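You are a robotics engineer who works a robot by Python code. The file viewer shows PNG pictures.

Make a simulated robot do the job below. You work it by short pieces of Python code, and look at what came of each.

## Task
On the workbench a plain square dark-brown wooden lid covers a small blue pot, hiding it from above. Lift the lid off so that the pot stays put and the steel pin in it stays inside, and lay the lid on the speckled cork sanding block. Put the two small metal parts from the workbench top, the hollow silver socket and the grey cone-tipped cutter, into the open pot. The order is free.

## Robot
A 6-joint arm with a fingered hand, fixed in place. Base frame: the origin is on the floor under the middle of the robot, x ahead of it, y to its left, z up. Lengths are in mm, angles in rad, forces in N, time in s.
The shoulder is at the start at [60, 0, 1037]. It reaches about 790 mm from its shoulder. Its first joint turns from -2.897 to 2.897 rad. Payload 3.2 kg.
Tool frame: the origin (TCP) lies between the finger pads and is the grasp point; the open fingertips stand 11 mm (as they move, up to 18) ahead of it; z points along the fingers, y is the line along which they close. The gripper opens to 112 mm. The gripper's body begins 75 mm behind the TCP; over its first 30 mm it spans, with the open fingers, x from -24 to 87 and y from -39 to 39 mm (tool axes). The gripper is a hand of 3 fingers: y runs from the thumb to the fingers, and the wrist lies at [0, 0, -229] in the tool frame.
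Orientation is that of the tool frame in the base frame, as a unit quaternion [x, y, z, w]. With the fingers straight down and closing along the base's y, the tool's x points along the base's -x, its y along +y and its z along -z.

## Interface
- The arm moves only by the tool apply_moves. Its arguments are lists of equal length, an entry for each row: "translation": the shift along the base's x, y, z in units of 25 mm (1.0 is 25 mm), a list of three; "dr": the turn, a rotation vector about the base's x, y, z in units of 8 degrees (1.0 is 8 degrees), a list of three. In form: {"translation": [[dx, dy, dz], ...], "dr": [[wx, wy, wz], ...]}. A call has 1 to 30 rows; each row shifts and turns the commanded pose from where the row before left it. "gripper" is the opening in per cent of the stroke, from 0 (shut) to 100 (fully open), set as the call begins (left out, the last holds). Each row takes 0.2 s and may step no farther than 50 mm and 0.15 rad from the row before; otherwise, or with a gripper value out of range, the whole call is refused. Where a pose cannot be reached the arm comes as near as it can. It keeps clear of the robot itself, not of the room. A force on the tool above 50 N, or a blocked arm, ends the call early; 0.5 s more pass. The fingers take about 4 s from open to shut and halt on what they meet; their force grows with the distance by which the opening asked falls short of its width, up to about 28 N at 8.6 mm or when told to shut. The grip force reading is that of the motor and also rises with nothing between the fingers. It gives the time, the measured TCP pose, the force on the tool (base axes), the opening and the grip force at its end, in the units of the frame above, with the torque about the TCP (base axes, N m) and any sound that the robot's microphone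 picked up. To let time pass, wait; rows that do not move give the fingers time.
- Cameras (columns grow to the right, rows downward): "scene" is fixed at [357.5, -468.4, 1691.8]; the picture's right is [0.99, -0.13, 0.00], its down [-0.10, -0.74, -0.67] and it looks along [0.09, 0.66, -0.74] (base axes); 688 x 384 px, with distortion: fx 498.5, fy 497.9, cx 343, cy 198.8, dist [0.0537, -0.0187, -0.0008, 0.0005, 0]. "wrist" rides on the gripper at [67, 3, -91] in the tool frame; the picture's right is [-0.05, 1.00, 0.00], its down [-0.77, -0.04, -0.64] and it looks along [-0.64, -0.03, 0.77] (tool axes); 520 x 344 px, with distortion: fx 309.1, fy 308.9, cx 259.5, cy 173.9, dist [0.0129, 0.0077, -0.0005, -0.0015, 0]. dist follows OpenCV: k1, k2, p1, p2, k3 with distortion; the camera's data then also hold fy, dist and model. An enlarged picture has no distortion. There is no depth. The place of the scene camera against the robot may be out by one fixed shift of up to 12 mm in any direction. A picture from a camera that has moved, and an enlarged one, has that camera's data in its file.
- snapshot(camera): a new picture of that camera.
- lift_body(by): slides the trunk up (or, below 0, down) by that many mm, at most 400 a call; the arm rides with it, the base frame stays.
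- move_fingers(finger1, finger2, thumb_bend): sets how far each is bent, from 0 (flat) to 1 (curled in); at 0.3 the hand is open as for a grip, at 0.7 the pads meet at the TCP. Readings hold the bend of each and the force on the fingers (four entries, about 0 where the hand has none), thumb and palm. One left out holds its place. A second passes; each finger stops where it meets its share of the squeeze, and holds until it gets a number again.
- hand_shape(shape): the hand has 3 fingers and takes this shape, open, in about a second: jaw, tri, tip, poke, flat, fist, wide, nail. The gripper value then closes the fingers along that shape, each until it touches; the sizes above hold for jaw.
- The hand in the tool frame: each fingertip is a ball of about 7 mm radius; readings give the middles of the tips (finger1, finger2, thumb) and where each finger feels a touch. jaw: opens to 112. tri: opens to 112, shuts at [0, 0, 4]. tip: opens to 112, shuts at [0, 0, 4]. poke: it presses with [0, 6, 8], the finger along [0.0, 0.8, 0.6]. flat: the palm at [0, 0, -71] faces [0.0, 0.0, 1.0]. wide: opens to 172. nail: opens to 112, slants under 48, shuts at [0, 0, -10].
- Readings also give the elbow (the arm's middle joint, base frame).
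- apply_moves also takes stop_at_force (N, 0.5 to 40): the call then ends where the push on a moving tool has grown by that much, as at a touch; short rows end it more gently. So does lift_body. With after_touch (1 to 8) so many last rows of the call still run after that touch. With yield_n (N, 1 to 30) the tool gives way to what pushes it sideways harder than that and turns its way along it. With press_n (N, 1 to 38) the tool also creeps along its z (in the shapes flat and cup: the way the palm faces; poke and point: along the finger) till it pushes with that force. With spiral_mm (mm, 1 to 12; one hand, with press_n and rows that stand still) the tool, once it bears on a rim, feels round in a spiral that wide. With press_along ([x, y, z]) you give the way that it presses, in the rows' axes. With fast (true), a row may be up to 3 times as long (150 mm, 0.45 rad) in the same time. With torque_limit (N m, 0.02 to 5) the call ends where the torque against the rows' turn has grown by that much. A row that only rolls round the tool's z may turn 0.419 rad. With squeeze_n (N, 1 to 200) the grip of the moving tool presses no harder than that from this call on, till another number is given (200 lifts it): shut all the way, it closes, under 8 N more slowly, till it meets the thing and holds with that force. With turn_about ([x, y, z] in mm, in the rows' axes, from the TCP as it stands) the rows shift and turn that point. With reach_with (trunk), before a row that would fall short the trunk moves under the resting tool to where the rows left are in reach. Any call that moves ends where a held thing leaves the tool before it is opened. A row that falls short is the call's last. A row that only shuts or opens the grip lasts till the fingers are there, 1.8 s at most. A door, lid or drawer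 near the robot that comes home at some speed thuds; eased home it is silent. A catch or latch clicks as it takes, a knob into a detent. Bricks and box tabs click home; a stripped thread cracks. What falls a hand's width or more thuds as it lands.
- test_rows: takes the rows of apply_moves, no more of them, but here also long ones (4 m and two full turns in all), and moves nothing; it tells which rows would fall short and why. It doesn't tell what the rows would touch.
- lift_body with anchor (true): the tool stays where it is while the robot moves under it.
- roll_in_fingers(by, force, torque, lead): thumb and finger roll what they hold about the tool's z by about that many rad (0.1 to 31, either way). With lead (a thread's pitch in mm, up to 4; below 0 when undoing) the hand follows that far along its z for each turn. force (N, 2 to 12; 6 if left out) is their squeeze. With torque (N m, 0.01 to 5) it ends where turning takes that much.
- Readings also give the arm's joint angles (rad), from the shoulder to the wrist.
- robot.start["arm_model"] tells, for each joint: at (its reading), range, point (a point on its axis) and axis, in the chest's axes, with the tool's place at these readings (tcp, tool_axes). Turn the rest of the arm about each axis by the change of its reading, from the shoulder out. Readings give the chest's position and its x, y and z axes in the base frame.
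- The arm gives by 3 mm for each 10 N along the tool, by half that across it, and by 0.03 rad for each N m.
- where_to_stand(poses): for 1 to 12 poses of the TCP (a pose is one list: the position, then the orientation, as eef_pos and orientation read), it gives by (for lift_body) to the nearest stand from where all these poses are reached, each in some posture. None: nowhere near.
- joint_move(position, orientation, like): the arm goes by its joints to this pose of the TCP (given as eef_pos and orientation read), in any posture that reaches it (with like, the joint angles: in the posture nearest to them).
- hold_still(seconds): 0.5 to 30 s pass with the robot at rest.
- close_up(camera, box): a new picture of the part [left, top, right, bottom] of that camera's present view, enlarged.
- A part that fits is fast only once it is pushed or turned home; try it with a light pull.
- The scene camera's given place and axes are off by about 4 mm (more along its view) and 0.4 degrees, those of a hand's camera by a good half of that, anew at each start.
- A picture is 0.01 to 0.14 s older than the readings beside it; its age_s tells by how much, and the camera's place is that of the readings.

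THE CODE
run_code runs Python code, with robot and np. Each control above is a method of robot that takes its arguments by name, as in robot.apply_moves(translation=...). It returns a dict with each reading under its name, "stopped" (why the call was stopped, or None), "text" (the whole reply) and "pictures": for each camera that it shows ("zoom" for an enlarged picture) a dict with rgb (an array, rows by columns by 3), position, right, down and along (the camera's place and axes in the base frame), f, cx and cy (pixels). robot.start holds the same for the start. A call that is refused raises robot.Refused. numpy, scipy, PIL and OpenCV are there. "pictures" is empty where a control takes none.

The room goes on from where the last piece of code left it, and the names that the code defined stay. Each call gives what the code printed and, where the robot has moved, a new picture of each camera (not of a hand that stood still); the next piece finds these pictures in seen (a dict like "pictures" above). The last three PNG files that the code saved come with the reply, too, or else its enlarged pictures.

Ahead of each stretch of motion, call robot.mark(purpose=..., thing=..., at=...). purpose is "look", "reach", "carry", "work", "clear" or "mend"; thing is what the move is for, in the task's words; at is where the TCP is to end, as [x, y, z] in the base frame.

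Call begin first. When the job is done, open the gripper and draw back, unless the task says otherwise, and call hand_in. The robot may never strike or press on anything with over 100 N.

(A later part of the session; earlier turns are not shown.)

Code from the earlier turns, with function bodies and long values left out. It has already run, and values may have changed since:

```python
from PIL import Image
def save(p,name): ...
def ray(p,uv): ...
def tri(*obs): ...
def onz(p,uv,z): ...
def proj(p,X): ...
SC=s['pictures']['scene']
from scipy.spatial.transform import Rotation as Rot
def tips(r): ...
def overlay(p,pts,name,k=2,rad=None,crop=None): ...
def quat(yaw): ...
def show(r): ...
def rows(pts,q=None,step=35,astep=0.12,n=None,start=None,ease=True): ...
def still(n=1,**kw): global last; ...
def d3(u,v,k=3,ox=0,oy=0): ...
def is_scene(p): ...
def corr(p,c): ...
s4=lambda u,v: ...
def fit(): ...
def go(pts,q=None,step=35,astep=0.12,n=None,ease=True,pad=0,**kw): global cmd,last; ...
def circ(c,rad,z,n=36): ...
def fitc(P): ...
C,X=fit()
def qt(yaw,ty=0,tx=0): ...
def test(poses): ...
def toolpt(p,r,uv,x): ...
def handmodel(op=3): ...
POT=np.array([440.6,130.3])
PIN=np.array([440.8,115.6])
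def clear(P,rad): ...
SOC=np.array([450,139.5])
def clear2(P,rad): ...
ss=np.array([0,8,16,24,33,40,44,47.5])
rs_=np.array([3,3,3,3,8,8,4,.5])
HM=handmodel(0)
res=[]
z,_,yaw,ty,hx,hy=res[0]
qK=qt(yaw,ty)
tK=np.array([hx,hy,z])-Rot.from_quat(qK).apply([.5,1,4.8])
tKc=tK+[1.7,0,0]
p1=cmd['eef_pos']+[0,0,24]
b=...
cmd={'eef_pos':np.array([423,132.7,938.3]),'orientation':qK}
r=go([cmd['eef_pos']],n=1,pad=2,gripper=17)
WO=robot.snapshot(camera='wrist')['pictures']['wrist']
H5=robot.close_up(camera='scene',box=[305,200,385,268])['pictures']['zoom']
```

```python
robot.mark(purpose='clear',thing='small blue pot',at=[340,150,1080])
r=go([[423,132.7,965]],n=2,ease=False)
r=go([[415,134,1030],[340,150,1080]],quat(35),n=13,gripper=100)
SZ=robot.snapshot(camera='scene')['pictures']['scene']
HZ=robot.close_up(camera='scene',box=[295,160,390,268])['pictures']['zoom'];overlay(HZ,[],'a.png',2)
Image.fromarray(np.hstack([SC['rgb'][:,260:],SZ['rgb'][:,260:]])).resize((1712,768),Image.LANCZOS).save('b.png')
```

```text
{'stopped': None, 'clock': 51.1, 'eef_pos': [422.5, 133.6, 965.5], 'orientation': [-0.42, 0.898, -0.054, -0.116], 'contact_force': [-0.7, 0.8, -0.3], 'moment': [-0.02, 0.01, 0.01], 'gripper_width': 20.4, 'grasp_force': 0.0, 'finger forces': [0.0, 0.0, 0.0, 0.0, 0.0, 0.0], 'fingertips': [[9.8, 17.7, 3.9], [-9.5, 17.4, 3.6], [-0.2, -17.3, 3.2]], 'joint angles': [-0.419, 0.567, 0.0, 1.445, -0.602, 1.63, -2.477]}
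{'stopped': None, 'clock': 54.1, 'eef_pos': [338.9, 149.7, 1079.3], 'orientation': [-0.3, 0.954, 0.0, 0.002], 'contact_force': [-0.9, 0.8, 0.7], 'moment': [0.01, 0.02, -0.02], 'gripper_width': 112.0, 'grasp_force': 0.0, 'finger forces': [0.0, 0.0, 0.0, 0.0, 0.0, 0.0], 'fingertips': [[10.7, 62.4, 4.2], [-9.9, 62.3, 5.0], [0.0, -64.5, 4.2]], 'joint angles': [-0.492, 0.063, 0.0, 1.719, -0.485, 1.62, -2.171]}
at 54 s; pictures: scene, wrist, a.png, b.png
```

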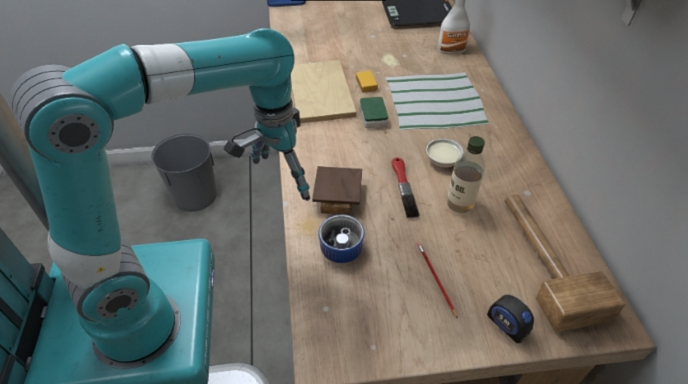

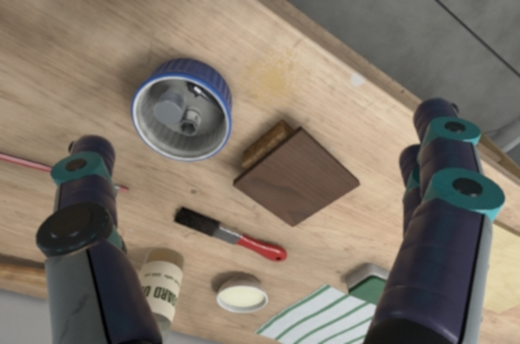

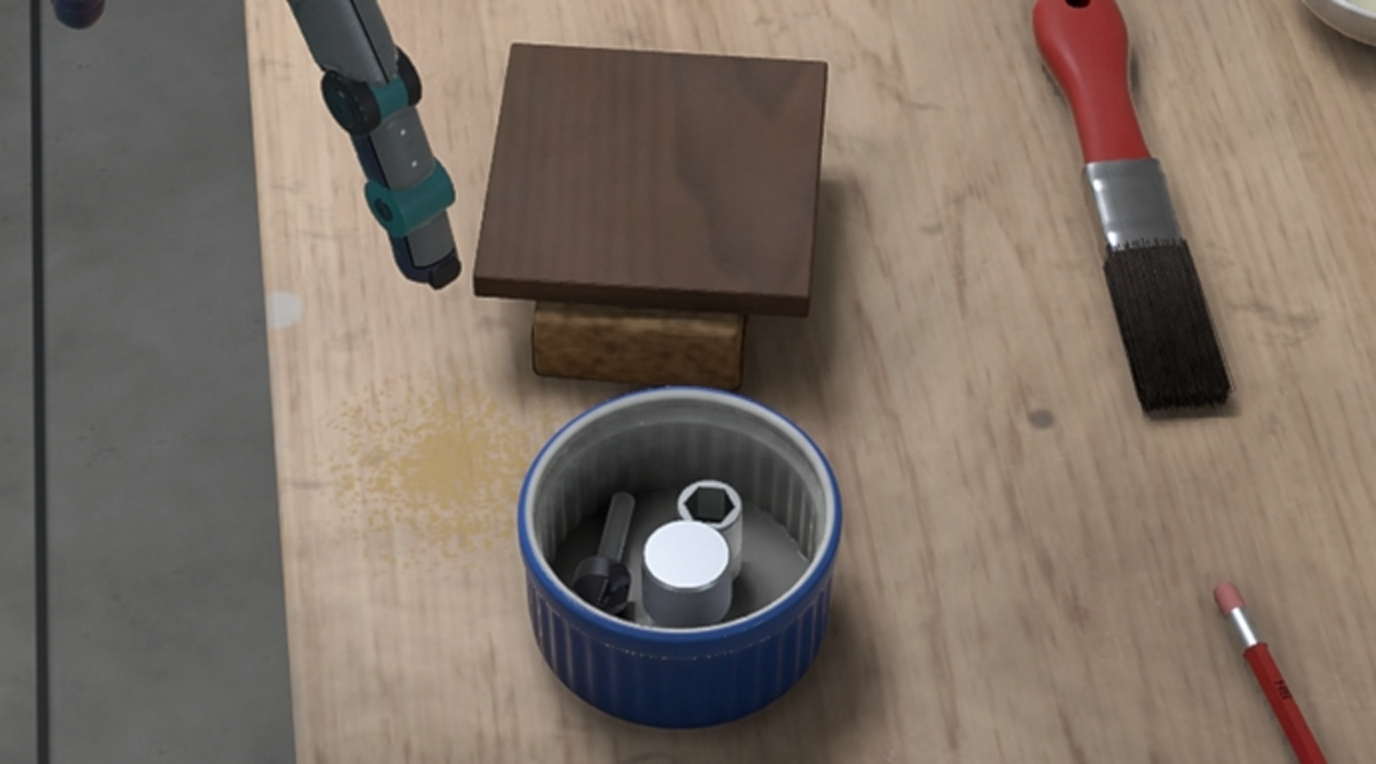

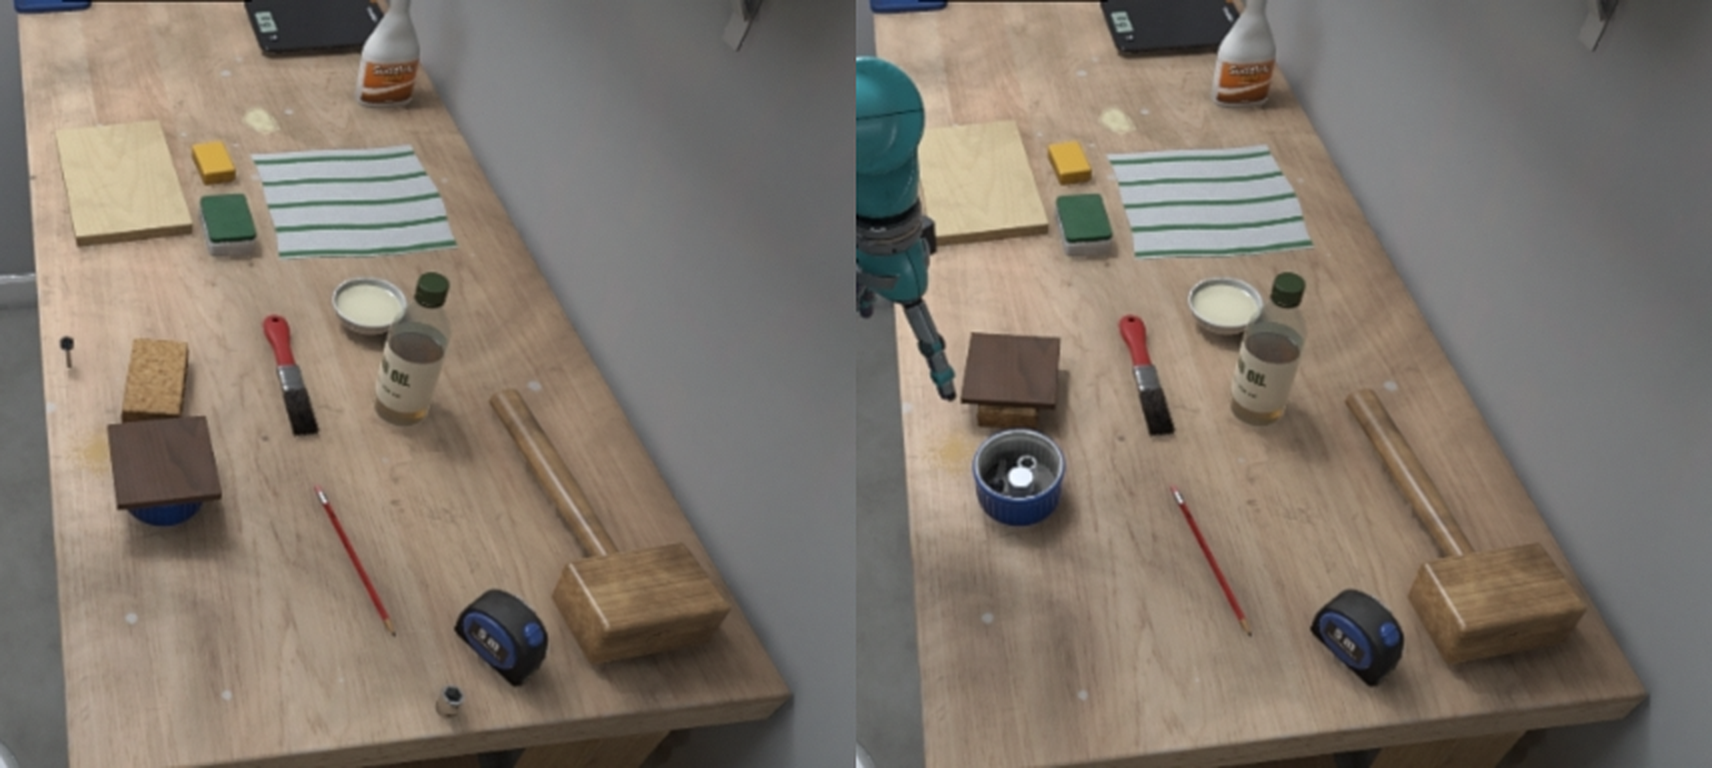

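Request:
hand_in()

```text
Handed in.
```

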